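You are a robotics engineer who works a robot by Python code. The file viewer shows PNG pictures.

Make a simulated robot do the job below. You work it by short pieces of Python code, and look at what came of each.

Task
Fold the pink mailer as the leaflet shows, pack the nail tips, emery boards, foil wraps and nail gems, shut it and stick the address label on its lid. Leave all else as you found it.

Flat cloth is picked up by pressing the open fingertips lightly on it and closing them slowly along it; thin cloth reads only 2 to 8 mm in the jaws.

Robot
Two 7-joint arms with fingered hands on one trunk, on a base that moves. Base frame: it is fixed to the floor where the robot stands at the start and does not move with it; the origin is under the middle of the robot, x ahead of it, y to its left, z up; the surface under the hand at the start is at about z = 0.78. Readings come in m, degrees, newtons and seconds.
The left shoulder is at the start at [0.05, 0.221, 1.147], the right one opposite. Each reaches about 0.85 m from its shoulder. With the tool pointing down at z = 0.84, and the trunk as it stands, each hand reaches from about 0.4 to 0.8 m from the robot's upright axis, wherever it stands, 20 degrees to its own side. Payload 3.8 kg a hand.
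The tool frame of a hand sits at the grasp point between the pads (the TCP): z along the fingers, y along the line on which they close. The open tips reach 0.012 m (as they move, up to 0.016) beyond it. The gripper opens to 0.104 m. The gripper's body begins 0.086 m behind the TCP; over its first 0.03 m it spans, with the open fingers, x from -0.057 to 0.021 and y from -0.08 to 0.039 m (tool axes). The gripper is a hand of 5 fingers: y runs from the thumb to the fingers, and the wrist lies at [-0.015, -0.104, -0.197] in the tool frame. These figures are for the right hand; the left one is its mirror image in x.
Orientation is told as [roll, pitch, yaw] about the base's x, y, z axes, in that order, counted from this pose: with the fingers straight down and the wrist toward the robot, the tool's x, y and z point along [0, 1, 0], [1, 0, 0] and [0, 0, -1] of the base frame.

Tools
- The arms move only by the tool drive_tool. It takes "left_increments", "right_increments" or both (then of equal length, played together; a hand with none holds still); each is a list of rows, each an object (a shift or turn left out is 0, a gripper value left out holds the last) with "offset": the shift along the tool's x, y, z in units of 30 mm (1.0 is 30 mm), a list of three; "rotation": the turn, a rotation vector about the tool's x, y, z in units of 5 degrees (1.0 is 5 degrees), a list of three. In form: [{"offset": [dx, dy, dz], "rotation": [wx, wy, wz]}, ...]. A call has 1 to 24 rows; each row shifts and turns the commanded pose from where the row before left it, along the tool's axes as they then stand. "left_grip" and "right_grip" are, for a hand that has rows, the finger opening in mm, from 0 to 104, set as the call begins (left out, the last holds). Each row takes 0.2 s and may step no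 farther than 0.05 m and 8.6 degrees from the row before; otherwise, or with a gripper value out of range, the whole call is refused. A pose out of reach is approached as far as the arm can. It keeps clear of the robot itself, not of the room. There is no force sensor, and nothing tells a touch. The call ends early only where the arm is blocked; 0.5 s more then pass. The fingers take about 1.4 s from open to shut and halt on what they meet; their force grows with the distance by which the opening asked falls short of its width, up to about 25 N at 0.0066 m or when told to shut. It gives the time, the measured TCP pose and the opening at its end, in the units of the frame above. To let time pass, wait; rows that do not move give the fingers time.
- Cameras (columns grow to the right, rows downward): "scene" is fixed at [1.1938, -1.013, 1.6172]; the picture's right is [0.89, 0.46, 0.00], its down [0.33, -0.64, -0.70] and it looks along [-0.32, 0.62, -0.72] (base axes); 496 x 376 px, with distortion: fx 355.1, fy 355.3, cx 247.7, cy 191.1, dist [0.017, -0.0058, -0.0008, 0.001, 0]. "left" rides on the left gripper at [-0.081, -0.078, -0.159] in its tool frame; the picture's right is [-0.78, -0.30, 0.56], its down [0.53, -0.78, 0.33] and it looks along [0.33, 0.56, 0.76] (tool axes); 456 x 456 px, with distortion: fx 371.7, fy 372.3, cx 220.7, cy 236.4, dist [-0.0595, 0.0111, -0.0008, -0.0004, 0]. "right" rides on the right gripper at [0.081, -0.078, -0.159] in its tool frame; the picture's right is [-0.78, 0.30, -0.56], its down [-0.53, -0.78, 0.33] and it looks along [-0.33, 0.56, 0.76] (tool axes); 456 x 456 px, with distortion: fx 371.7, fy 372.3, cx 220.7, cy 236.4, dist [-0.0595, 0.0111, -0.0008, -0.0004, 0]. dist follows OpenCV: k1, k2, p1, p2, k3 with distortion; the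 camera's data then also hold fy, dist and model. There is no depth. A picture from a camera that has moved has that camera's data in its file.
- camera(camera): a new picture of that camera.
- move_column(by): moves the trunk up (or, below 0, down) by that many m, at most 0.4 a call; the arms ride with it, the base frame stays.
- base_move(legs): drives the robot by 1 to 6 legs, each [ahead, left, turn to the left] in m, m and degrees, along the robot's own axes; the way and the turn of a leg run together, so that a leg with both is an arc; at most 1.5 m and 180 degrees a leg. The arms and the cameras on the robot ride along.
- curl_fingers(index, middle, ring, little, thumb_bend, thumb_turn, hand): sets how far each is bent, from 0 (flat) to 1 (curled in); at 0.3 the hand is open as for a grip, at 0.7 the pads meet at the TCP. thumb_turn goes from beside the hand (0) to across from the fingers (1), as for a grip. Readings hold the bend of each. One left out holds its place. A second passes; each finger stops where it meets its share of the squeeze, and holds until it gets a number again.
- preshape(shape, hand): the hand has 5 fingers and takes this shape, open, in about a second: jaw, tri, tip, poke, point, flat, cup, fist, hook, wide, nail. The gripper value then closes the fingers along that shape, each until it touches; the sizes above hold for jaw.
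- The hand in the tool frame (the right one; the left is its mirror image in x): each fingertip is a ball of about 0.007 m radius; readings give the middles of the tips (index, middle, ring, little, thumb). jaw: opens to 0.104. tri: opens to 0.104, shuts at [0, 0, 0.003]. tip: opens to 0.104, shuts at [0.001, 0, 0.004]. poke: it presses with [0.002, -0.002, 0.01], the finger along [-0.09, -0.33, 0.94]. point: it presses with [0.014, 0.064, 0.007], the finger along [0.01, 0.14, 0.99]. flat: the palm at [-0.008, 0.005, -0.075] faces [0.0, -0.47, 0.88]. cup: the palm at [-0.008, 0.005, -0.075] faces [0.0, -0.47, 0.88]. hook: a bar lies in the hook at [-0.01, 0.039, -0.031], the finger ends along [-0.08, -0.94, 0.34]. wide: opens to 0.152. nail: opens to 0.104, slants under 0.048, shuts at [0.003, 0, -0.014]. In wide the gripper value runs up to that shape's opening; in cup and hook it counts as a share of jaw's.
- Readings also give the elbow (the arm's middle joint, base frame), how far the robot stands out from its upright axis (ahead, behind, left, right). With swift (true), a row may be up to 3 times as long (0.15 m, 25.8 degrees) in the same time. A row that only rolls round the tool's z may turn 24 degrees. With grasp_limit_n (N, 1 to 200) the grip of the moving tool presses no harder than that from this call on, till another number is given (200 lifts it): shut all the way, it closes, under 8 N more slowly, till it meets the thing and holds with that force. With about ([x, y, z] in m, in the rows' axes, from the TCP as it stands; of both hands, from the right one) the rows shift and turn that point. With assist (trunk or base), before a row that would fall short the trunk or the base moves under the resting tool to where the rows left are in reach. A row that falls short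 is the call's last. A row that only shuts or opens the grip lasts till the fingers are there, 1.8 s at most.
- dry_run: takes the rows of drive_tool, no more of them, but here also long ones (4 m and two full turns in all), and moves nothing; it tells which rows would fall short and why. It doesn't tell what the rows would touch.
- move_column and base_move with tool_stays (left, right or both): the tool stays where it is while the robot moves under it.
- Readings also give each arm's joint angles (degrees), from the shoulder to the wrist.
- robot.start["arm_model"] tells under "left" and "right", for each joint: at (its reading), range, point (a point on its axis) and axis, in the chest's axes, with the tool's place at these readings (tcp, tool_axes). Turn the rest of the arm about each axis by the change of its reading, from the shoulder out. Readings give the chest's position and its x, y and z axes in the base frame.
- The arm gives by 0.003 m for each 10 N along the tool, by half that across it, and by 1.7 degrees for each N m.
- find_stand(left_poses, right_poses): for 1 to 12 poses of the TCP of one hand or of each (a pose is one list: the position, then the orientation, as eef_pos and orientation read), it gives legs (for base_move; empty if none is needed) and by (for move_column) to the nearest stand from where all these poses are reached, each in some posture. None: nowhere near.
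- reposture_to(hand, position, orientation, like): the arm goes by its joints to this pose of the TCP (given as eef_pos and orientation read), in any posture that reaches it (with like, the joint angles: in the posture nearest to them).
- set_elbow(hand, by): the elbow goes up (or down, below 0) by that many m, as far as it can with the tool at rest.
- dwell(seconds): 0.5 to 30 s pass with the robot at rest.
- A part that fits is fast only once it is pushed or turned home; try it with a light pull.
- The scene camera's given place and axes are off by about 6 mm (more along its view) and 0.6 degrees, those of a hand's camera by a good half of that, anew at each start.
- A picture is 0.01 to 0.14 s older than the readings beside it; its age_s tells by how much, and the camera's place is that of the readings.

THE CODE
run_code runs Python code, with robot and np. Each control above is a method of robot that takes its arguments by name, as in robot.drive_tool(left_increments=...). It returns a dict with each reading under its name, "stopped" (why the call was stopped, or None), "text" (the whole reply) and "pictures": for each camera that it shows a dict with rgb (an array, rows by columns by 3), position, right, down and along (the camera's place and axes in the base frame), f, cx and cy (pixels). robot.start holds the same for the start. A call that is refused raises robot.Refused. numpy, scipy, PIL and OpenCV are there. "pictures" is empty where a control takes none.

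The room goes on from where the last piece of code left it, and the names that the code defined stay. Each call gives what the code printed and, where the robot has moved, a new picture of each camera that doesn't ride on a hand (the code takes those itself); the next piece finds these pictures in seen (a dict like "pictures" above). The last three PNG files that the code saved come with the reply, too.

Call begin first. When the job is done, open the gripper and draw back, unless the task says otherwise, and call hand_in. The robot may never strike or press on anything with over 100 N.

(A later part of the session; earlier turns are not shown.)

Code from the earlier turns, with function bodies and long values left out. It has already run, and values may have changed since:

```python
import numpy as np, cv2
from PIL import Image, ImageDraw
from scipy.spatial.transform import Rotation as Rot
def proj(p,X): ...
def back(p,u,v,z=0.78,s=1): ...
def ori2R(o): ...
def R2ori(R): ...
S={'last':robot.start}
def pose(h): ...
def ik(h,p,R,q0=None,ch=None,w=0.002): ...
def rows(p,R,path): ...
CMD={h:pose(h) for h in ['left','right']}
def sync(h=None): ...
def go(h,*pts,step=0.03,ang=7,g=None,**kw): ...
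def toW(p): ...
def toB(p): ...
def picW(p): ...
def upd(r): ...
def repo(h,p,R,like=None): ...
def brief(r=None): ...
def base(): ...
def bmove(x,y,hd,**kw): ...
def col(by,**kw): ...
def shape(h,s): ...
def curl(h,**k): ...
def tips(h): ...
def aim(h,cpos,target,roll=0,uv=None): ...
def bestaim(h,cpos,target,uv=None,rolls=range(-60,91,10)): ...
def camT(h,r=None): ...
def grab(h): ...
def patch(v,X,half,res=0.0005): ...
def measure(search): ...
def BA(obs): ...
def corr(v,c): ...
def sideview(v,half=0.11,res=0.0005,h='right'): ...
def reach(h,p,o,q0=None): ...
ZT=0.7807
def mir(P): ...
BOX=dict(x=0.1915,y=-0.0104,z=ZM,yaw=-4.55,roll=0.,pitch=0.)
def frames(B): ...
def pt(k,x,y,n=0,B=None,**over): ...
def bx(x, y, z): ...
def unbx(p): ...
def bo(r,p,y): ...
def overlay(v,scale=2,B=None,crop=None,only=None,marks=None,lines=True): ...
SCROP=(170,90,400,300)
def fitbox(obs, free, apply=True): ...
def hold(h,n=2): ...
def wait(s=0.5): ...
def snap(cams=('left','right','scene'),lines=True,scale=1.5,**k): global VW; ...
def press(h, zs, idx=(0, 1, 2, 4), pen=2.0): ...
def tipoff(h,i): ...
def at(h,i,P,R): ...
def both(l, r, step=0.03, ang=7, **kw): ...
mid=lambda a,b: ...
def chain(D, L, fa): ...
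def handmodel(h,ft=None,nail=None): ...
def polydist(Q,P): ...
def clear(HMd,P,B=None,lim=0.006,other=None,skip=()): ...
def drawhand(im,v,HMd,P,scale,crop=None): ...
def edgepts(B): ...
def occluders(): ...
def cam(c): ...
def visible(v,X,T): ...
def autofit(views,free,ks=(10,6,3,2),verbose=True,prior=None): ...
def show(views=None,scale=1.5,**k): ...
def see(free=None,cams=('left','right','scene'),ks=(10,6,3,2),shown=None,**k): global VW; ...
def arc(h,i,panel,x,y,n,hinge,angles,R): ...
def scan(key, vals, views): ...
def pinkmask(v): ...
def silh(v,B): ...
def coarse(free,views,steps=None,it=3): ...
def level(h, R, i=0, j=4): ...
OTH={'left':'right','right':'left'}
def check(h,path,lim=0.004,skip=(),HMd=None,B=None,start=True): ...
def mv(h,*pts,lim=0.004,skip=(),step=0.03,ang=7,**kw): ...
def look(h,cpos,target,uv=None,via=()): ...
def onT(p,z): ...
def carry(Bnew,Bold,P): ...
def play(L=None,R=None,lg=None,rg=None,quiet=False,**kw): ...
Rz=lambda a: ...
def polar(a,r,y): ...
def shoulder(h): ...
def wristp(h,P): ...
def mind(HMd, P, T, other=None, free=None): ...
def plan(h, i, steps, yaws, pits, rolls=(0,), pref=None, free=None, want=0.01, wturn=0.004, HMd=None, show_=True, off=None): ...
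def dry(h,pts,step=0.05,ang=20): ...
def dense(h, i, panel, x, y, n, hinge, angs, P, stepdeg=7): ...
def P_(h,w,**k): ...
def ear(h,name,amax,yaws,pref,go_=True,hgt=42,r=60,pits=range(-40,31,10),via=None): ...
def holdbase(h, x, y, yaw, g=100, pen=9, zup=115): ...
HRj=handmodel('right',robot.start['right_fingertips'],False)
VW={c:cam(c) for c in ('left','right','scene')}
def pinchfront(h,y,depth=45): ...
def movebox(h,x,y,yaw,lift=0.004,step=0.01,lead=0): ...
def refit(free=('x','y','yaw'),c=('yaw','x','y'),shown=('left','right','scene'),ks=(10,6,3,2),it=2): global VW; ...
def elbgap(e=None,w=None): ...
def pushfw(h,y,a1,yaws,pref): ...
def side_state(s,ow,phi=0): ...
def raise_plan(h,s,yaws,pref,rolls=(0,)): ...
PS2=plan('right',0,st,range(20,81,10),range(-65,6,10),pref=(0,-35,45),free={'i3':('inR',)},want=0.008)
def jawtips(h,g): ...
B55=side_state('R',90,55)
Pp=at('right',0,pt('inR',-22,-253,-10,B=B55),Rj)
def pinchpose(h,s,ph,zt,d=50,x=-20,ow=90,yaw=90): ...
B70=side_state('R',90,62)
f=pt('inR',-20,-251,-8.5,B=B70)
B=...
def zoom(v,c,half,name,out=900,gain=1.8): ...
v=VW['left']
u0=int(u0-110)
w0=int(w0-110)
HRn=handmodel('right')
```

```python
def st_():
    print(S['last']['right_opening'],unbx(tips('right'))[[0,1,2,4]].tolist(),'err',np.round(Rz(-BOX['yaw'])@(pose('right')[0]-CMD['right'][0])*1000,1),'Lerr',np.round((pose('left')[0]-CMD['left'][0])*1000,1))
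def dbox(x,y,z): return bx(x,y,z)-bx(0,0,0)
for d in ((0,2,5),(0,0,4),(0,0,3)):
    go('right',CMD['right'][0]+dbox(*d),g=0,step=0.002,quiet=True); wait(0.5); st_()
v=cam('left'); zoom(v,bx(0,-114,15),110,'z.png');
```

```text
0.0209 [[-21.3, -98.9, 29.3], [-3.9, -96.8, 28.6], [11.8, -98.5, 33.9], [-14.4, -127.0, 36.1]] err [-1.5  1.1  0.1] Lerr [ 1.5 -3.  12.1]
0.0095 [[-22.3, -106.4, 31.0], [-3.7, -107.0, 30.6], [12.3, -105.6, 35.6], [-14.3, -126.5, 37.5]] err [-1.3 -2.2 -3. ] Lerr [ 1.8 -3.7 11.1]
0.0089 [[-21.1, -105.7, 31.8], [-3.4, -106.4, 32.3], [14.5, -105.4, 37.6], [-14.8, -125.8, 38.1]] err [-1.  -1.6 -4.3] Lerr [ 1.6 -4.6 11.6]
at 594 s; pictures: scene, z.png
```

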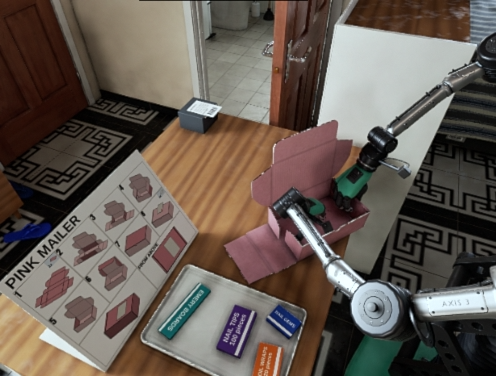

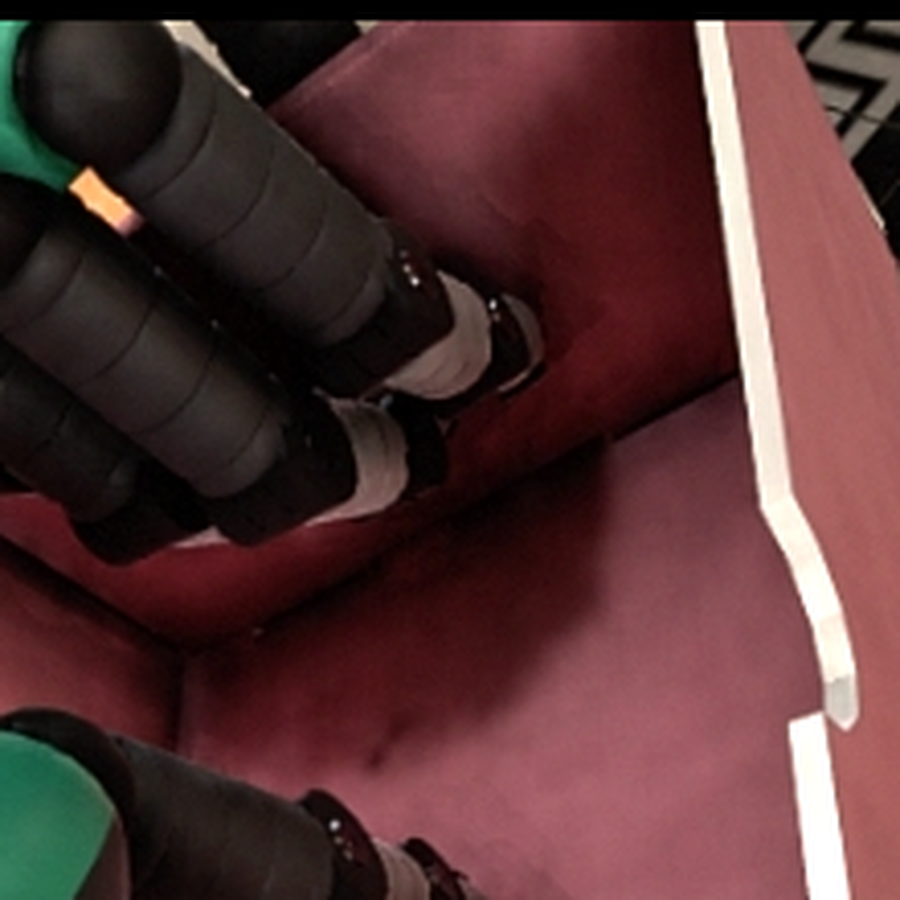

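```python
go('right',CMD['right'][0]+dbox(0,-1.5,-8),g=0,step=0.002,quiet=True); wait(0.5); st_()
go('right',CMD['right'][0]+dbox(0,0,3.5),g=0,step=0.002,quiet=True)
P_('right',hold('right',3),rg=45,quiet=True); wait(1); st_()
go('right',CMD['right'][0]+dbox(0,0,75),step=0.015,quiet=True); wait(1)
BOX.update(owR=90,stR=90,inR=90,eFR=90,eBR=90); refit(('x','y','yaw','owR','inR','fw','bw'),c=None,ks=(6,3,2),shown=('left','right'))
zoom(VW['left'],bx(0,-114,15),110,'z.png');
```

```text
0.0092 [[-20.0, -105.7, 32.7], [-3.7, -105.4, 32.1], [13.4, -104.8, 36.9], [-14.9, -125.5, 37.7]] err [-0.4  1.2  2.9] Lerr [ 0.9 -3.2 12.1]
0.0432 [[-21.0, -88.9, 26.9], [-3.4, -89.4, 27.0], [12.9, -88.0, 30.0], [-13.8, -148.2, 40.9]] err [-1.1 -1.3 -1. ] Lerr [ 1.  -3.4 12. ]
fit {'x': 0.1028, 'y': 0.1149, 'yaw': -35.9, 'owR': 91.3, 'inR': 89.1, 'fw': 87.1, 'bw': 84.4} med px 0.54 n 667 {'owR': 64, 'inR': 62, 'fw': 121, 'bw': 22}
at 605 s; pictures: scene, hands.png, z.png
```

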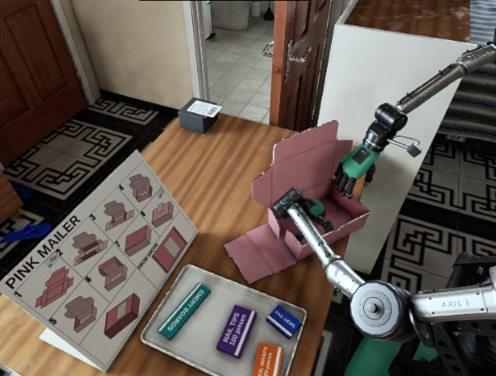

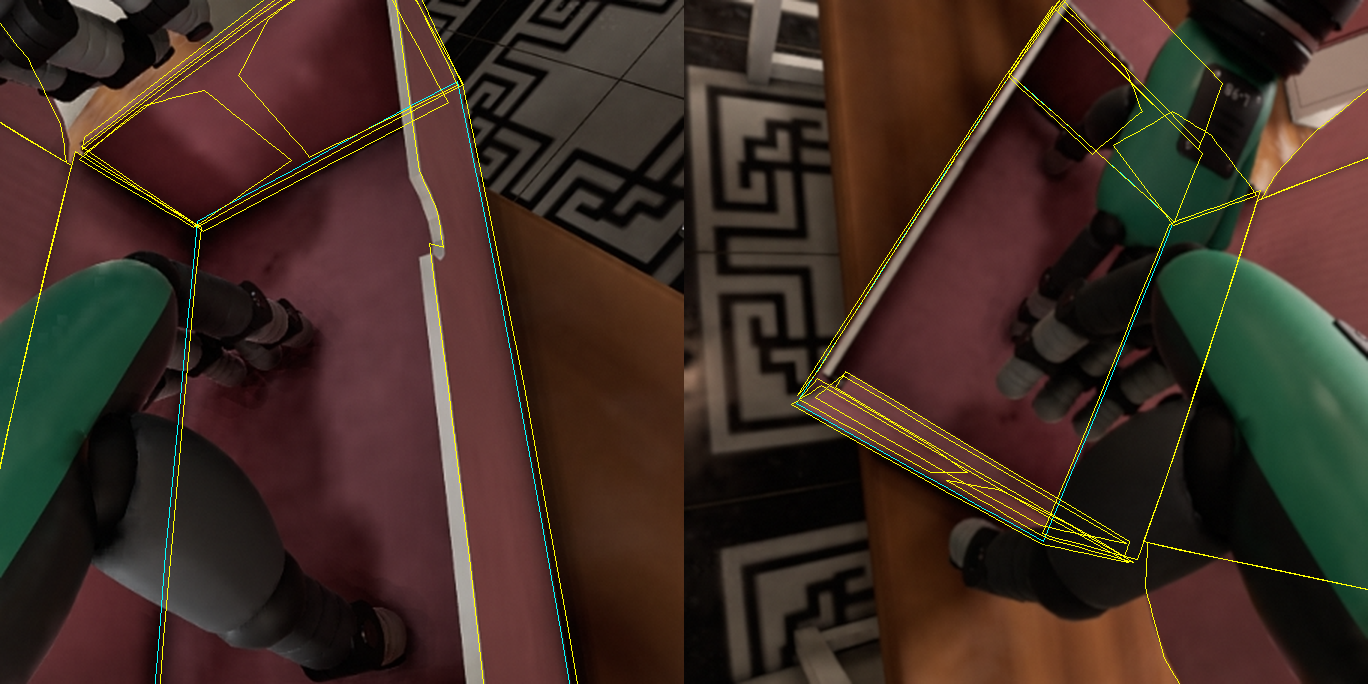

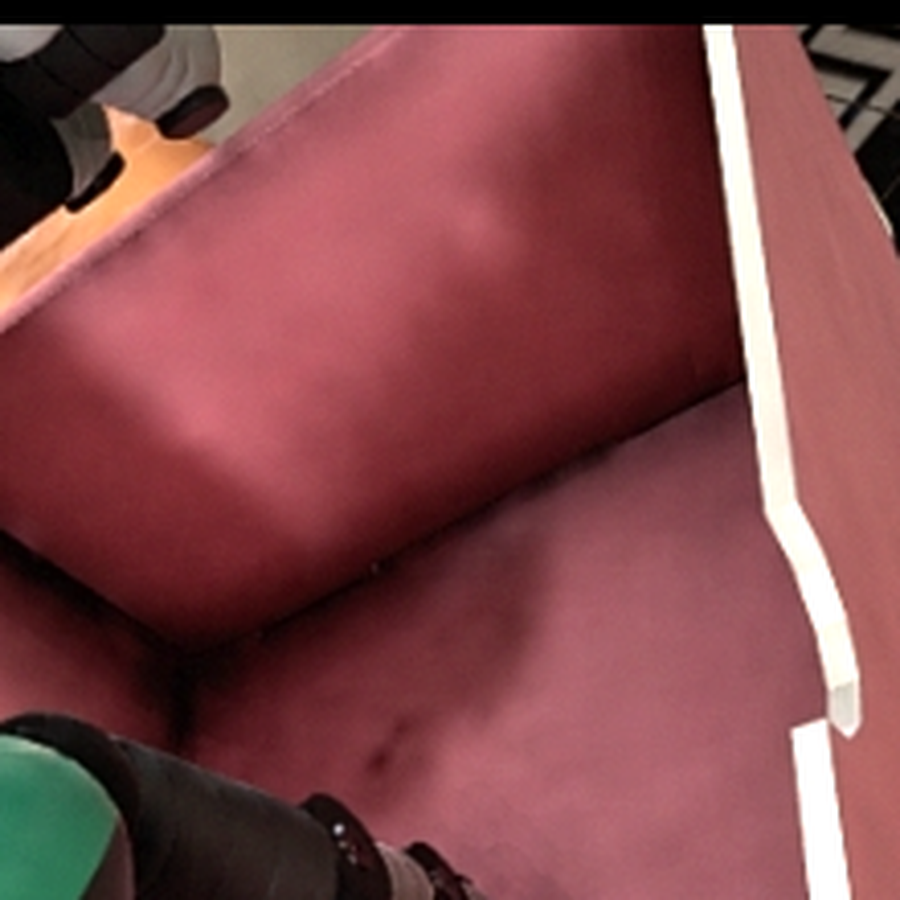

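```python
go('left',CMD['left'][0]+[0,0,0.022],step=0.008,quiet=True); mv('left',CMD['left'][0]+dbox(-8,0,110),skip=('base','table'),quiet=True)
mv('left',(np.array([0.05,0.33,0.98]),ori2R([0,0,-60])),(np.array([0.08,0.42,1.0]),ori2R([0,-5,-45])),quiet=True)
mv('right',(bx(-50,-70,140),bo(0,0,45)),quiet=True)
P_('right',hold('right',2),rg=40,quiet=True)
refit(('x','y','yaw','fw','bw'),c=None,shown=None)
pinchfront('right',-30)
movebox('right',0.125,0.085,-12,lead=8); refit(shown=None)
movebox('right',0.115,0.085,15); refit(shown=('scene',)); print(elbgap())
```

```text
fit {'x': 0.103, 'y': 0.1152, 'yaw': -36.3, 'fw': 90.0, 'bw': 84.6} med px 0.49 n 924 {'fw': 132, 'bw': 44}
[[-69.5, -22.1, 42.3], [-69.9, -42.4, 43.6], [-72.2, -59.0, 47.2], [-81.3, -29.1, 44.0]]
dry: every row is in reach
right at [0.0454 0.0708 0.8284] err mm [ 1.  -0.7  1.2] deg 0.4 open 0.0
fit {'x': 0.1291, 'y': 0.0755, 'yaw': -17.9} med px 0.50 n 778 {}
dry: every row is in reach
right at [0.0466 0.0347 0.8282] err mm [ 0.5 -0.9  1. ] deg 0.1 open 0.0
fit {'x': 0.1085, 'y': 0.0898, 'yaw': 18.8} med px 0.78 n 597 {}
0.053338229652570304
at 629 s; pictures: scene, sc.png
```

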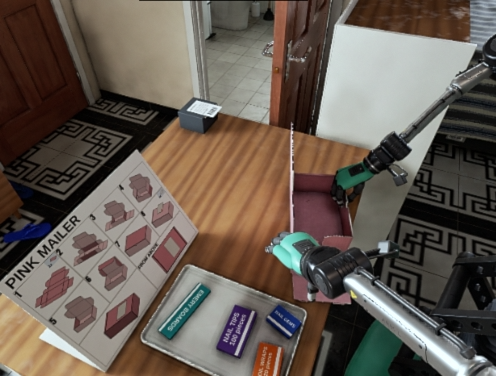

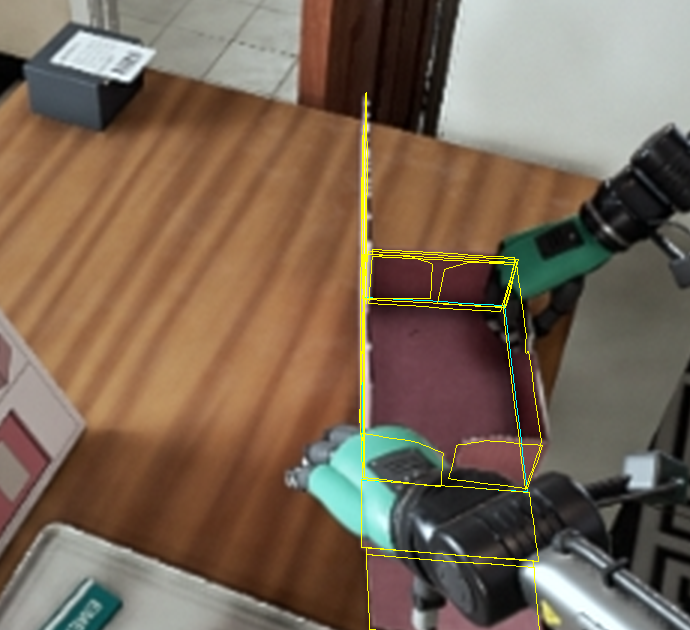

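```python
SCROP=(185,70,435,330)
movebox('right',0.105,0.088,35); P_('right',hold('right',2),rg=45,quiet=True); wait(0.6)
refit(('x','y','yaw','fw','bw','lid','eFL','eBL'),shown=None); print(elbgap())
P=(bx(-10,-32,13),bo(0,0,66)); q=ik('right',*P); print(np.round(q[0]),q[1],q[3][3],elbgap(q[3][3],wristp('right',P)),clear(HRj,P,lim=0.015,skip=('base','table')))
holdbase('right',-10,-32,66,pen=12); print(unbx(tips('right')),elbgap())
shape('left','point')
refit(('x','y','yaw','fw','bw','lid','eFL','eBL'),c=None)
```

```text
dry: every row is in reach
right at [0.0602 0.0186 0.8267] err mm [-0.1  0.1 -0.5] deg 0.3 open 0.0
fit {'x': 0.1033, 'y': 0.0907, 'yaw': 37.3, 'fw': 88.0, 'bw': 85.0, 'lid': 3.3, 'eFL': 91.6, 'eBL': 82.7} med px 0.50 n 526 {'fw': 54, 'bw': 41, 'lid': 0, 'eFL': 28, 'eBL': 32}
0.05529371429079276
[  72.    5.  -97.   29.  126.  -73. -106.] 6.928153052368366e-05 [-0.1483 -0.0686  1.1201] 0.19337426847128963 {}
right pressed: err mm [ 1.6 -1.4 10.7] tips z [ 7.7  9.4 12.4 30.5  6.9]
[[  8.   19.1   7.7]
 [ 21.7  14.1   9.4]
 [ 39.6   7.4  12.4]
 [ 52.1  -1.5  30.5]
 [-35.2 -86.6   6.9]] 0.2289303788752136
fit {'x': 0.1026, 'y': 0.0915, 'yaw': 37.5, 'fw': 87.1, 'bw': 85.0, 'lid': 3.2, 'eFL': 92.8, 'eBL': 82.0} med px 0.51 n 574 {'fw': 69, 'bw': 48, 'lid': 0, 'eFL': 27, 'eBL': 54}
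at 645 s; pictures: scene, hands.png, sc.png
```

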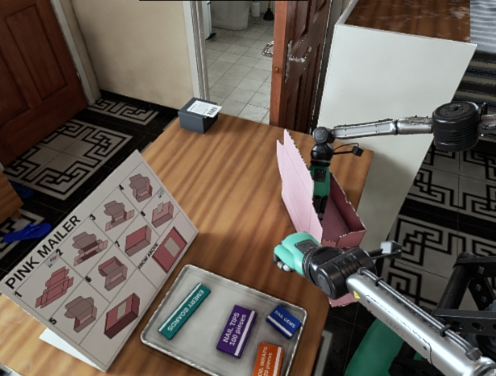

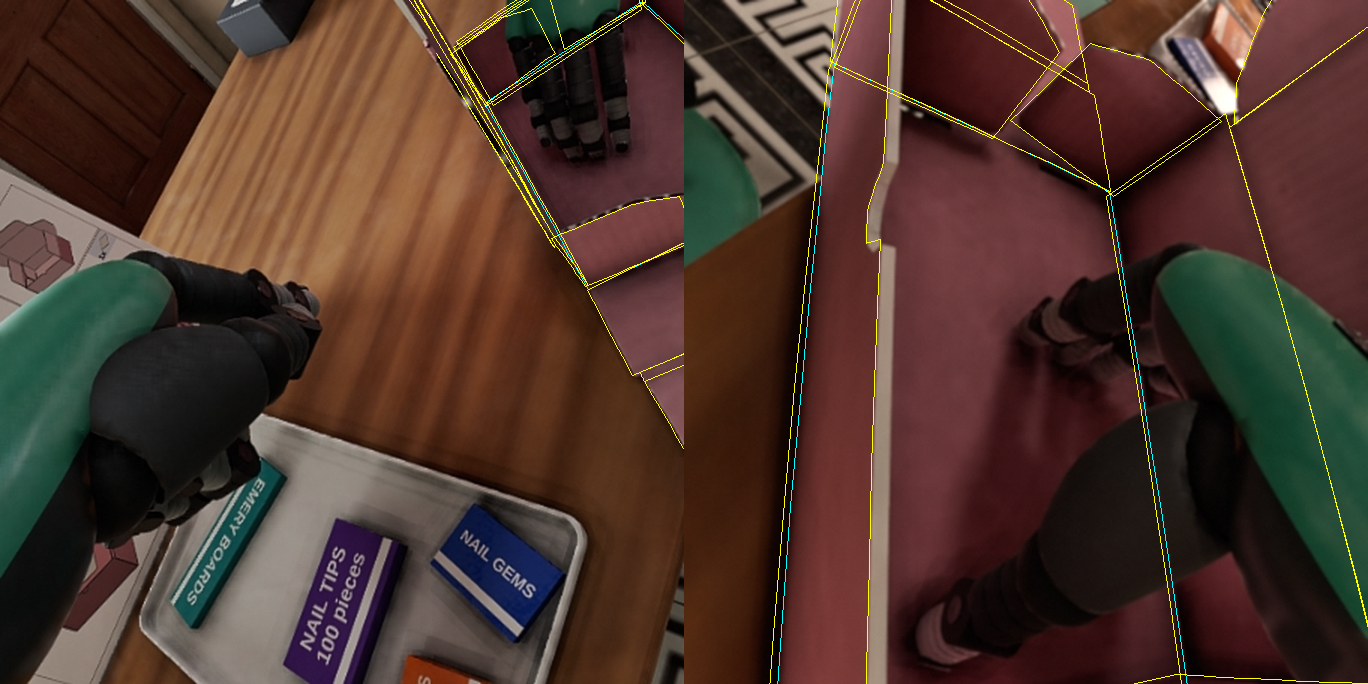

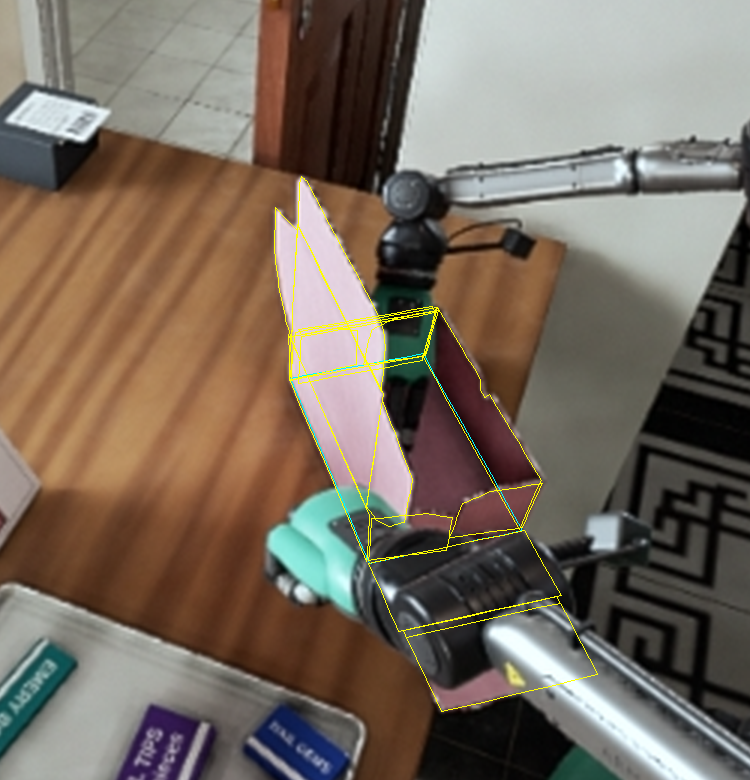

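```python
HL=handmodel('left')
PS,st=raise_plan('left','L',range(-90,-59,10),(0,-50,-65))
for P,(X,B) in zip(PS,st): print(clear(HL,P,B,lim=0.004),np.round(wristp('left',P),2),round(np.linalg.norm(wristp('left',P)-shoulder('left')),2))
via=[(PS[0][0]+[0.05,0.06,0.22],Rot.from_rotvec(0.5*Rot.from_matrix(PS[0][1]@CMD['left'][1].T).as_rotvec()).as_matrix()@CMD['left'][1]),(PS[0][0]+[-0.01,0.02,0.12],PS[0][1]),PS[0]]
print(check('left',via+PS[1:2],lim=0.006)); dry('left',via+PS[1:])
```

```text
(0, -65, -70) 30.0 ; (0, -65, -70) 3.8 i1-inL; (0, -35, -70) 0.7 i1-inL; (0, -65, -70) 7.6 i1-inL; (0, -65, -70) 18.6 i1-inL; (0, -65, -70) 23.3 i3-stL; (0, -65, -70) 22.2 i3-stL; (0, -65, -70) 22.2 i3-stL; (0, -65, -70) 22.2 i3-stL; (0, -65, -70) 20.7 t2-stL
{} [-0.33  0.4   0.69] 0.55
{'i1-inL': 3.8} [-0.27  0.4   0.69] 0.55
{'i3-inL': -1.4, 'i1-inL': 0.7, 'i2-inL': -7.5} [-0.27  0.4   0.83] 0.41
{} [-0.27  0.4   0.73] 0.51
{} [-0.27  0.4   0.76] 0.47
{} [-0.25  0.38  0.79] 0.45
{'i3-inL': 1.5} [-0.24  0.36  0.81] 0.43
{'i3-inL': 1.5} [-0.22  0.34  0.82] 0.43
{'i3-inL': 1.5} [-0.2   0.32  0.83] 0.43
{'i3-inL': 1.5} [-0.2   0.31  0.83] 0.43
{'i1-inL': (5.1, '45/45')}
dry: left hand would fall short: row 2, 3, 4, 5, 6, 7, 8, 9, 10, 11, 12, 13, 14, 15, 16, 17, 18, 19, 21, 22, 23 (row 2: joint 4 at its end (1 is at the shoulder); short by 0.012 m and 2.0 degrees; another posture of the arm reaches the last pose; with assist the robot looks for a place from which the row
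at 645 s; pictures: scene
```

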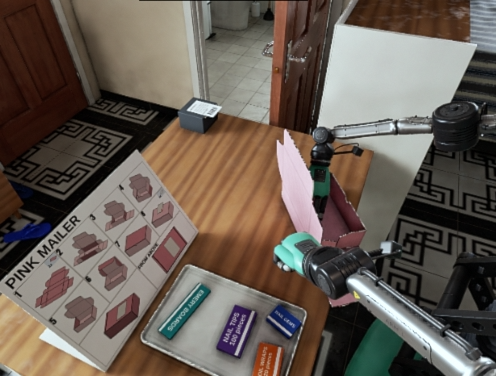

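```python
go('right',CMD['right'][0]+[0,0,0.018],step=0.006,quiet=True)
r=upd(robot.base_move(legs=[[0.,0.,17.]],tool_stays='right')); sync(); print(elbgap())
r=upd(robot.base_move(legs=[[-0.025,-0.03,0.]],tool_stays='right')); sync(); brief(); print(elbgap(),shoulder('left'),shoulder('right'))
refit(('x','y','yaw'),c=None,shown=None); print(unbx(tips('right'))); press('right',3,pen=11)
RL_=bo(0,-65,-62); PS=[at('left',0,X,RL_) for X,B in st]
via=[(PS[0][0]+[0.02,0.08,0.17],Rot.from_rotvec(0.5*Rot.from_matrix(PS[0][1]@CMD['left'][1].T).as_rotvec()).as_matrix()@CMD['left'][1]),(PS[0][0]+[-0.01,0.03,0.08],PS[0][1]),PS[0]]
print(check('left',via+PS[1:2],lim=0.006)); dry('left',via+PS[1:])
```

```text
0.09858059422843915
t 650.2 stopped None base [-0.406  0.186  2.1  ] chest [-0.416  0.186  1.235]
  left [-0.0221  0.518   0.9975] [ -0.3  -4.9 -27.9] open 0.0963 q [23.3, 111.6, -38.2, 128.9, 102.0, -22.6, -7.8] elb [-0.405  0.685  1.326]
  right [0.1153 0.0587 0.7984] [ -0.2  -1.8 103.4] open 0.0968 q [72.3, 32.3, -96.7, 55.4, 128.3, -62.0, -96.3] elb [-0.122 -0.157  1.136]
0.10485117154196616 [-0.3849  0.4082  1.2322] [-0.3688 -0.0339  1.2325]
fit {'x': 0.103, 'y': 0.0918, 'yaw': 37.3} med px 0.50 n 633 {}
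[[  7.   19.5  15. ]
 [ 22.8  13.9  16.1]
 [ 38.8   8.   19.6]
 [ 51.3  -0.9  37.7]
 [-33.4 -87.1  13.6]]
right pressed: err mm [-0.4 -0.5  7.9] tips z [ 8.4 10.8 13.2 31.4  7.2]
{'i1-inL': (5.1, '43/43')}
dry: left hand would fall short: row 8, 9, 10, 11, 12, 13, 14, 15, 16, 17, 18, 19, 20 (row 8: the arm would meet the robot's body; short by 0.011 m and 3.0 degrees; another posture of the arm reaches the last pose; with assist the robot looks for a place from which the rows are in reach)
at 651 s; pictures: scene
```

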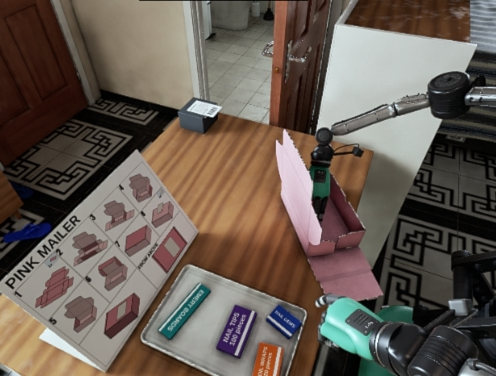

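```python
for pit,yw in ((-65,-80),(-55,-80),(-60,-90),(-50,-70)):
    RL_=bo(0,pit,yw); PS=[at('left',0,X,RL_) for X,B in st]
    PS[0]=at('left',0,pt('inL',-65,295,-32),RL_); PS[1]=at('left',0,pt('inL',-48,238,-32),RL_); PS[2]=at('left',0,pt('inL',-48,236,-24),RL_)
    via=[(PS[0][0]+[0.02,0.06,0.17],Rot.from_rotvec(0.5*Rot.from_matrix(PS[0][1]@CMD['left'][1].T).as_rotvec()).as_matrix()@CMD['left'][1]),(PS[0][0]+[-0.01,0.03,0.08],PS[0][1]),PS[0]]
    print(pit,yw,check('left',via+PS[1:2],lim=0.006),[min(clear(HL,P,B,lim=0.03,skip=('i3','i2')).values(),default=30) for P,(X,B) in zip(PS,st)]); dry('left',via+PS[1:])
```

```text
-65 -80 {} [30, 6.9, -1.3, 9.2, 20.4, 27.2, 30, 30, 27.1, 21.3]
dry: every row is in reach
-55 -80 {'i2-inL': (0.7, '40/40'), 'i1-inL': (-0.3, '40/40')} [30, -0.3, -8.5, 2.0, 13.4, 21.1, 28.1, 30, 30, 25.6]
dry: every row is in reach
-60 -90 {'i1-inL': (3.4, '40/40'), 'i2-inL': (4.4, '40/40')} [30, 3.4, -4.8, 5.7, 17.2, 24.5, 30, 30, 29.9, 24.6]
dry: every row is in reach
-50 -70 {'i1-inL': (-3.5, '41/41'), 'i2-inL': (-2.5, '41/41')} [30, -3.6, -9.4, -2.0, 9.0, 16.7, 24.1, 30, 29.4, 25.6]
dry: left hand would fall short: row 13, 14, 15, 16, 17, 18, 19 (row 13: the arm would meet the robot's body; short by 0.025 m and 0.0 degrees; another posture of the arm reaches the last pose; with assist the robot looks for a place from which the rows are in reach)
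at 651 s; pictures: scene
```

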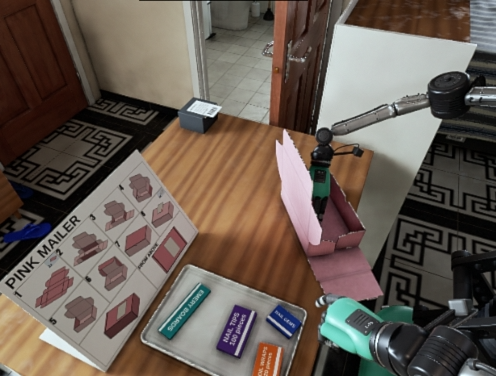

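```python
RL_=bo(0,-65,-80); PS=[at('left',0,X,RL_) for X,B in st]
PS[0]=at('left',0,pt('inL',-65,295,-32),RL_); PS[1]=at('left',0,pt('inL',-48,238,-32),RL_); PS[2]=at('left',0,pt('inL',-48,236,-24),RL_)
via=[(PS[0][0]+[0.02,0.06,0.17],Rot.from_rotvec(0.5*Rot.from_matrix(PS[0][1]@CMD['left'][1].T).as_rotvec()).as_matrix()@CMD['left'][1]),(PS[0][0]+[-0.01,0.03,0.08],PS[0][1]),PS[0]]
mv('left',*via,quiet=True); go('left',PS[1],step=0.015); go('left',*PS[2:9],step=0.01); wait(0.5)
BOX.update(owL=88,stL=6,inL=6,eBL=90); refit(('x','y','yaw','owL','inL','fw','bw'),c=('inL',)); brief()
```

```text
left at [-0.0906  0.2811  0.6977] err mm [0.  1.1 3.2] deg 0.4 open 0.0963
left at [-0.0227  0.1872  0.8379] err mm [-2.   0.7  1.8] deg 0.6 open 0.0963
fit {'x': 0.1022, 'y': 0.0919, 'yaw': 37.4, 'owL': 92.9, 'inL': -1.0, 'fw': 89.5, 'bw': 84.5} med px 0.53 n 707 {'owL': 55, 'inL': 56, 'fw': 119, 'bw': 41}
t 663.0 stopped None base [-0.406  0.186  2.1  ] chest [-0.42   0.186  1.235]
  left [-0.0228  0.1875  0.8377] [  0.7 -65.4 -43.4] open 0.0 q [2.2, 34.8, -52.5, 95.1, 28.9, 35.6, -7.7] elb [-0.38   0.556  0.983]
  right [0.115  0.0582 0.7929] [ -0.6  -1.9 103.3] open 0.0953 q [71.1, 31.2, -95.9, 53.3, 128.2, -62.1, -97.5] elb [-0.122 -0.15   1.13 ]
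at 663 s; pictures: scene, hands.png, sc.png
```

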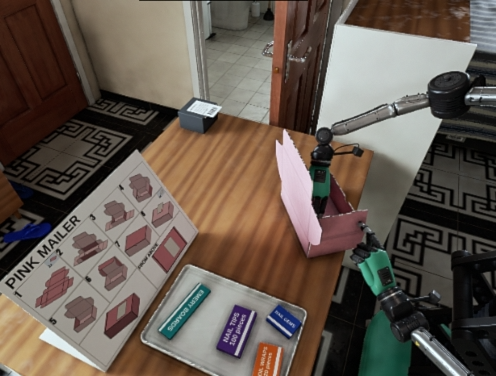

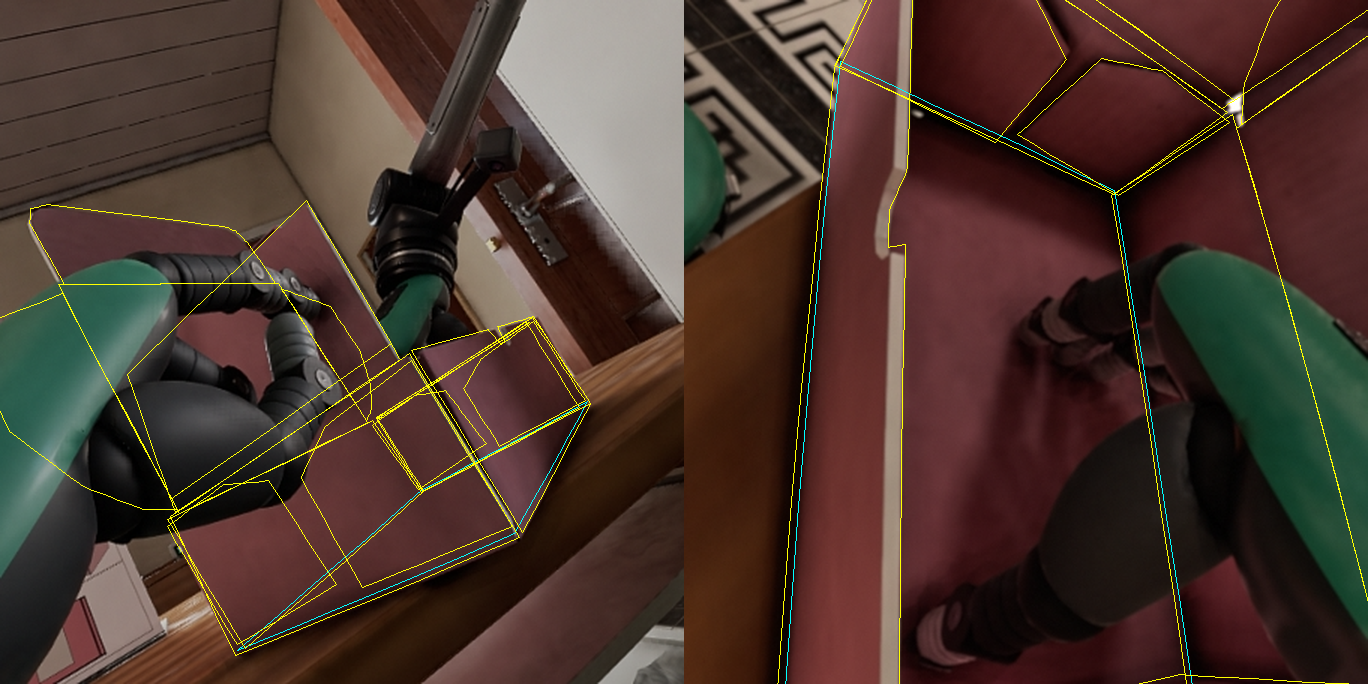

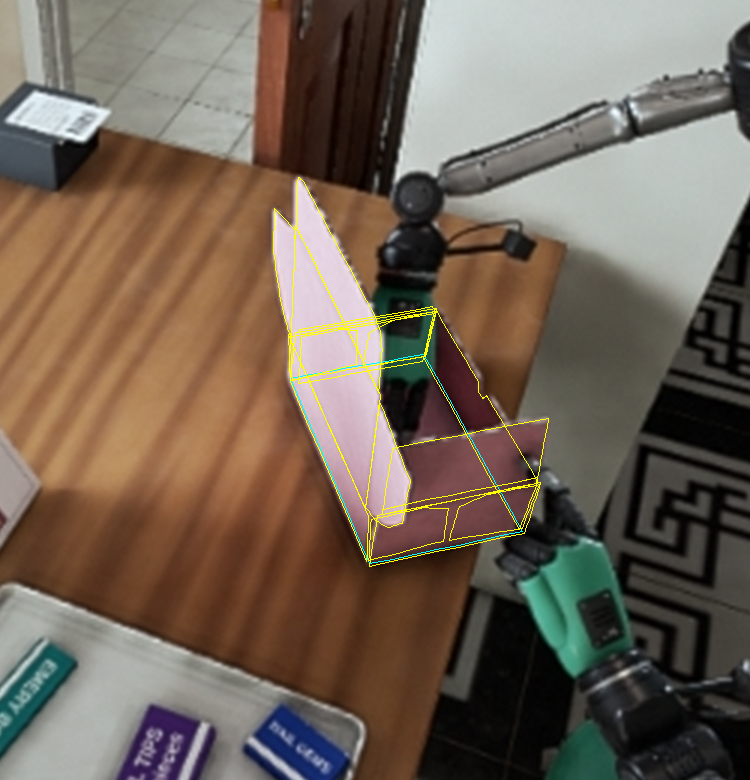

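```python
B55=side_state('L',90,55); Rj=bo(0,-12,-88); path=[]
for ph,x,yf,pit,yw in ((18,-45,238,-55,-82),(28,-38,246,-42,-84),(40,-30,251,-28,-86),(55,-22,253,-12,-88)):
    B=side_state('L',90,ph); P=at('left',0,pt('inL',x,yf,-9.5,B=B),bo(0,pit,yw)); path.append(P); print(clear(HL,P,B,lim=0.008,other=(handmodel('right'),pose('right'))))
print(clear(handmodel('left',jawtips('left',104),False),path[-1],B55,lim=0.012,other=(handmodel('right'),pose('right'))))
PP=[pinchpose('left','L',ph,zt) for ph,zt in ((78,64),(90,62),(105,57),(120,52),(135,46),(150,40),(180,30))]
for P,op,B,tilt in PP: print(round(op),clear(handmodel('left',jawtips('left',op),False),P,B,lim=0.006,other=(handmodel('right'),pose('right')),skip=('t3','i3','m3','r3')),end='; ')
assert dry('left',path+[p[0] for p in PP])
go('left',*path,step=0.008,ang=5,quiet=True)
shape('left','jaw'); wait(0.5); print(unbx(tips('left')))
B70=side_state('L',90,62); f=pt('inL',-20,251,-8.5,B=B70)
for op,pit in ((90,-16),(76,-21),(64,-26)):
    R=bo(0,pit,-90); go('left',(f-R@jawtips('left',op)[0],R),g=op,step=0.008,ang=4,quiet=True)
for P,op,B,tilt in PP[:3]:
    go('left',P,g=op,step=0.007,ang=4,quiet=True); print(round(op),S['last']['left_opening'],unbx(tips('left'))[[0,1,4]].tolist(),np.round((pose('left')[0]-CMD['left'][0])*1000,1))
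BOX.update(B); refit(('x','y','yaw','owL','inL','fw','bw'),c=None)
```

```text
{'i3-inL': 0.7}
{'i3-inL': 0.8}
{'i3-inL': 0.8}
{'i3-inL': 0.8}
{'m2-inL': 11.0, 'i3-inL': 0.3, 'm3-inL': -0.3, 'r3-inL': 3.3}
55 {}; 55 {}; 53 {}; 49 {}; 42 {}; 34 {}; 11 {}; dry: every row is in reach
[[-15.8  86.9 116.7]
 [  0.7  88.9 116.3]
 [ 17.5  87.1 120.6]
 [ 32.9  95.7 137.2]
 [-14.  201.6  93.2]]
55 0.0603 [[-20.0, 65.8, 100.4], [-2.6, 69.4, 98.7], [-13.6, 134.0, 62.9]] [0.2 0.3 1.4]
55 0.0549 [[-20.7, 67.9, 88.8], [-3.8, 68.2, 88.5], [-14.5, 133.6, 63.0]] [-2.2  1.4  1.4]
53 0.0534 [[-21.1, 65.5, 74.7], [-4.4, 67.0, 75.6], [-14.4, 132.9, 58.3]] [-2.1  0.8  1.1]
fit {'x': 0.1042, 'y': 0.0904, 'yaw': 37.5, 'owL': 94.3, 'inL': 48.5, 'fw': 89.3, 'bw': 84.6} med px 0.51 n 623 {'owL': 45, 'inL': 40, 'fw': 101, 'bw': 24}
at 674 s; pictures: scene, hands.png, sc.png
```

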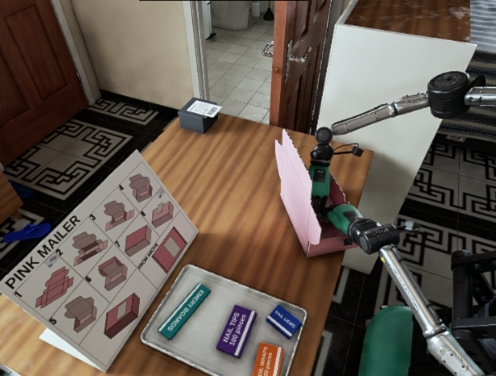

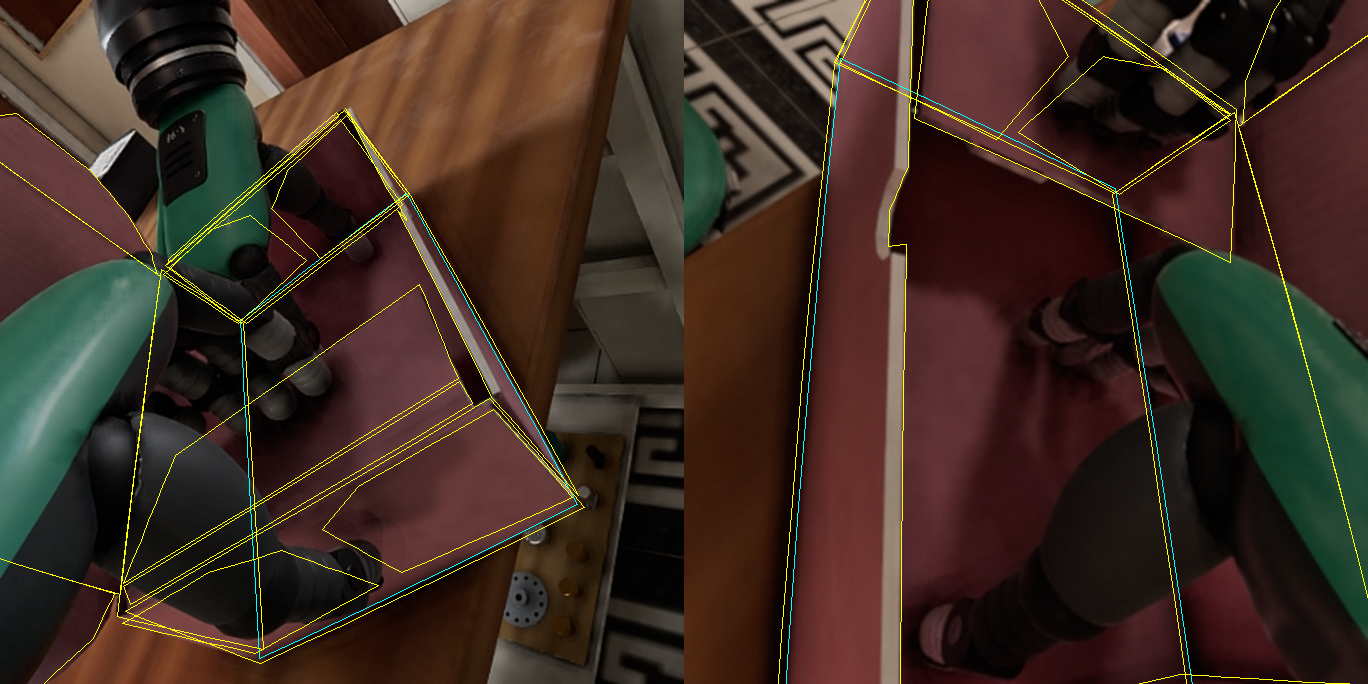

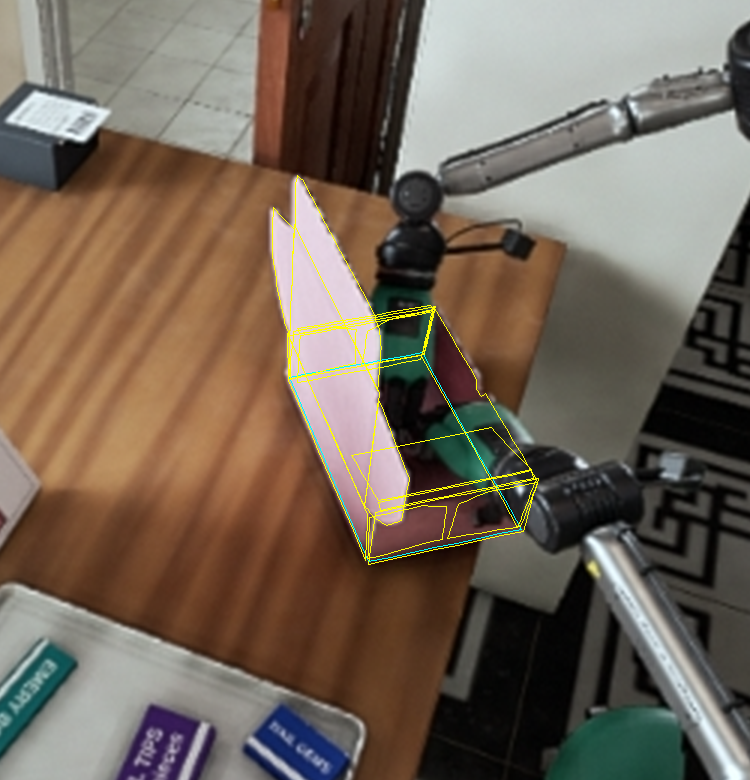

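```python
def st_(h='left'):
    print(S['last'][h+'_opening'],unbx(tips(h))[[0,1,2,4]].tolist(),'err',np.round(Rz(-BOX['yaw'])@(pose(h)[0]-CMD[h][0])*1000,1),'hold err',np.round((pose(OTH[h])[0]-CMD[OTH[h]][0])*1000,1))
BOX.update(x=0.103,y=0.0912)
for ph,zt in ((120,52),(135,46),(148,41),(158,37),(165,34)):
    P,op,B,tilt=pinchpose('left','L',ph,zt,d=52); go('left',P,g=op,step=0.005,ang=3,quiet=True); st_()
go('left',CMD['left'][0]+dbox(0,1.5,0),g=0,step=0.002,quiet=True); wait(0.5); st_()
for k in range(4):
    if S['last']['left_opening']<0.0125: break
    go('left',CMD['left'][0]+dbox(0,1,2.5),g=0,step=0.0013,quiet=True); wait(0.5); st_()
v=cam('right'); zoom(v,bx(0,114,15),110,'z.png');
```

```text
0.0505 [[-20.6, 64.0, 58.7], [-3.7, 64.2, 59.5], [11.3, 64.3, 62.9], [-15.0, 129.6, 52.5]] err [-0.9 -0.9  0.8] hold err [ 1.7 -1.8  9.6]
0.0402 [[-20.6, 72.9, 47.9], [-3.1, 71.6, 47.8], [12.6, 76.5, 50.9], [-14.6, 126.6, 48.4]] err [-0.6  0.4  2. ] hold err [ 2.1 -1.   8.4]
0.0341 [[-21.1, 80.2, 39.8], [-4.4, 78.1, 40.4], [12.5, 81.7, 43.5], [-14.8, 125.1, 44.9]] err [-0.8 -1.5  3.1] hold err [ 2.  -1.   8.4]
0.0275 [[-19.5, 92.2, 34.0], [-2.0, 91.2, 33.5], [13.9, 90.7, 38.6], [-12.9, 126.6, 40.4]] err [0.7 2.1 2.6] hold err [ 1.8 -0.8  7.9]
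0.0262 [[-20.9, 91.5, 32.8], [-3.4, 90.5, 32.3], [12.5, 90.2, 36.1], [-14.2, 124.5, 40.3]] err [-0.7 -1.5  5.1] hold err [ 2.  -1.   8.2]
0.0206 [[-20.8, 93.4, 34.2], [-3.9, 92.3, 34.3], [12.4, 94.3, 38.6], [-15.1, 125.0, 40.2]] err [-0.6 -2.   6.2] hold err [ 2.1 -0.9  8.4]
0.0207 [[-21.1, 94.3, 33.7], [-4.1, 93.2, 33.7], [12.2, 95.2, 38.0], [-15.2, 126.0, 39.7]] err [-0.8 -2.1  3.2] hold err [ 2.1 -0.9  8.3]
0.0117 [[-18.8, 106.6, 34.7], [-5.3, 105.2, 35.4], [12.1, 104.3, 38.1], [-15.1, 124.4, 39.8]] err [-0.5  1.9 -0.1] hold err [ 1.8 -0.8  8.2]
at 686 s; pictures: scene, z.png
```

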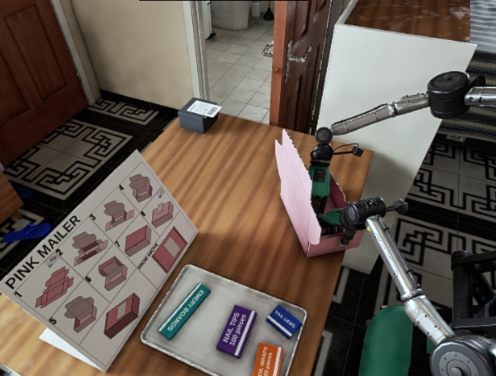

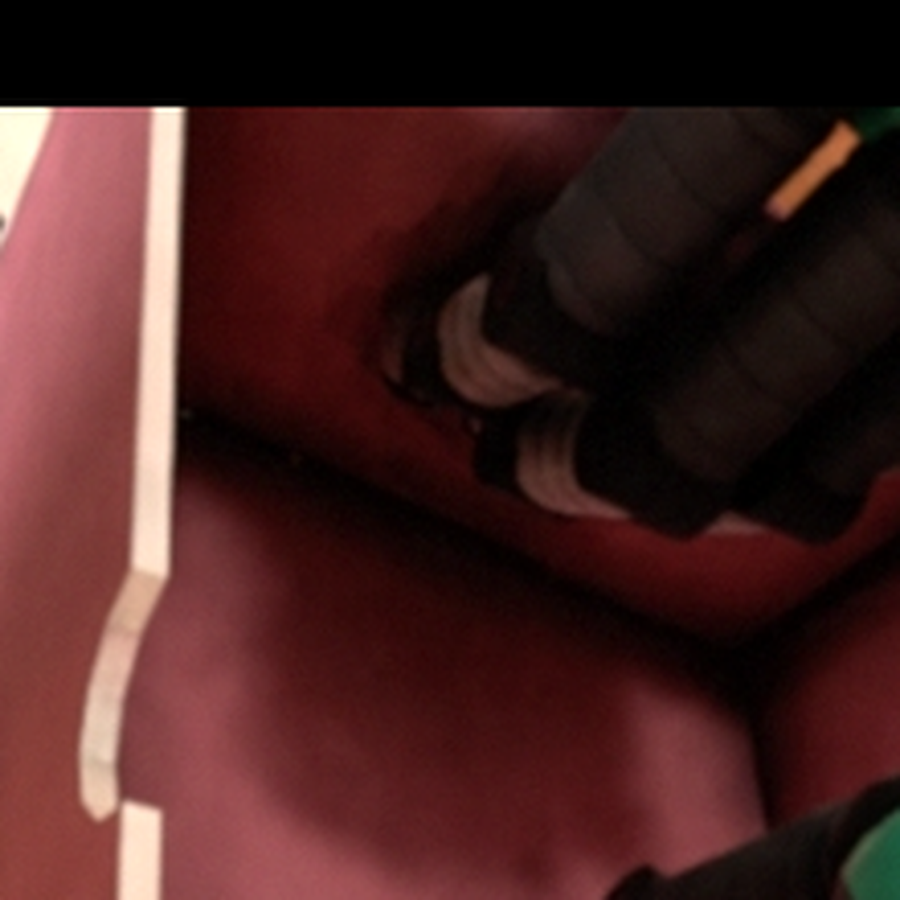

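```python
go('left',CMD['left'][0]+dbox(0,3,1),g=0,step=0.002,quiet=True); wait(0.5); st_()
go('left',CMD['left'][0]+dbox(0,0,-4),g=0,step=0.002,quiet=True); wait(0.5); st_()
go('left',CMD['left'][0]+dbox(0,0,3),g=0,step=0.002,quiet=True)
P_('left',hold('left',3),lg=45,quiet=True); wait(1); st_()
go('left',CMD['left'][0]+dbox(0,0,75),step=0.015,quiet=True); wait(2)
BOX.update(owL=90,stL=90,inL=90,eFL=90,eBL=90); refit(('x','y','yaw','owL','inL','owR','fw','bw','lid'),c=None,ks=(6,3,2),shown=('left','right'))
zoom(VW['right'],bx(0,114,15),110,'z.png',gain=2.5);
```

```text
0.0087 [[-20.6, 107.1, 36.6], [-3.1, 106.6, 36.4], [12.5, 105.8, 40.7], [-14.3, 126.1, 40.7]] err [-0.2  0.4  1.4] hold err [ 2.2 -0.6  8.3]
0.0086 [[-21.7, 106.1, 35.6], [-4.2, 105.7, 35.4], [11.3, 104.8, 39.7], [-15.5, 125.2, 39.6]] err [-1.4 -0.6  4.3] hold err [ 1.7 -0.6  8.4]
0.0459 [[-21.2, 88.3, 29.9], [-4.1, 88.2, 30.2], [11.6, 86.3, 33.5], [-14.7, 147.5, 42.1]] err [-0.9 -0.4  0.2] hold err [ 1.7 -0.7  8.5]
fit {'x': 0.1038, 'y': 0.0905, 'yaw': 37.6, 'owL': 91.0, 'inL': 89.8, 'owR': 89.7, 'fw': 89.5, 'bw': 84.3, 'lid': 3.7} med px 0.47 n 724 {'owL': 80, 'inL': 30, 'owR': 22, 'fw': 91, 'bw': 33, 'lid': 0}
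at 699 s; pictures: scene, hands.png, z.png
```

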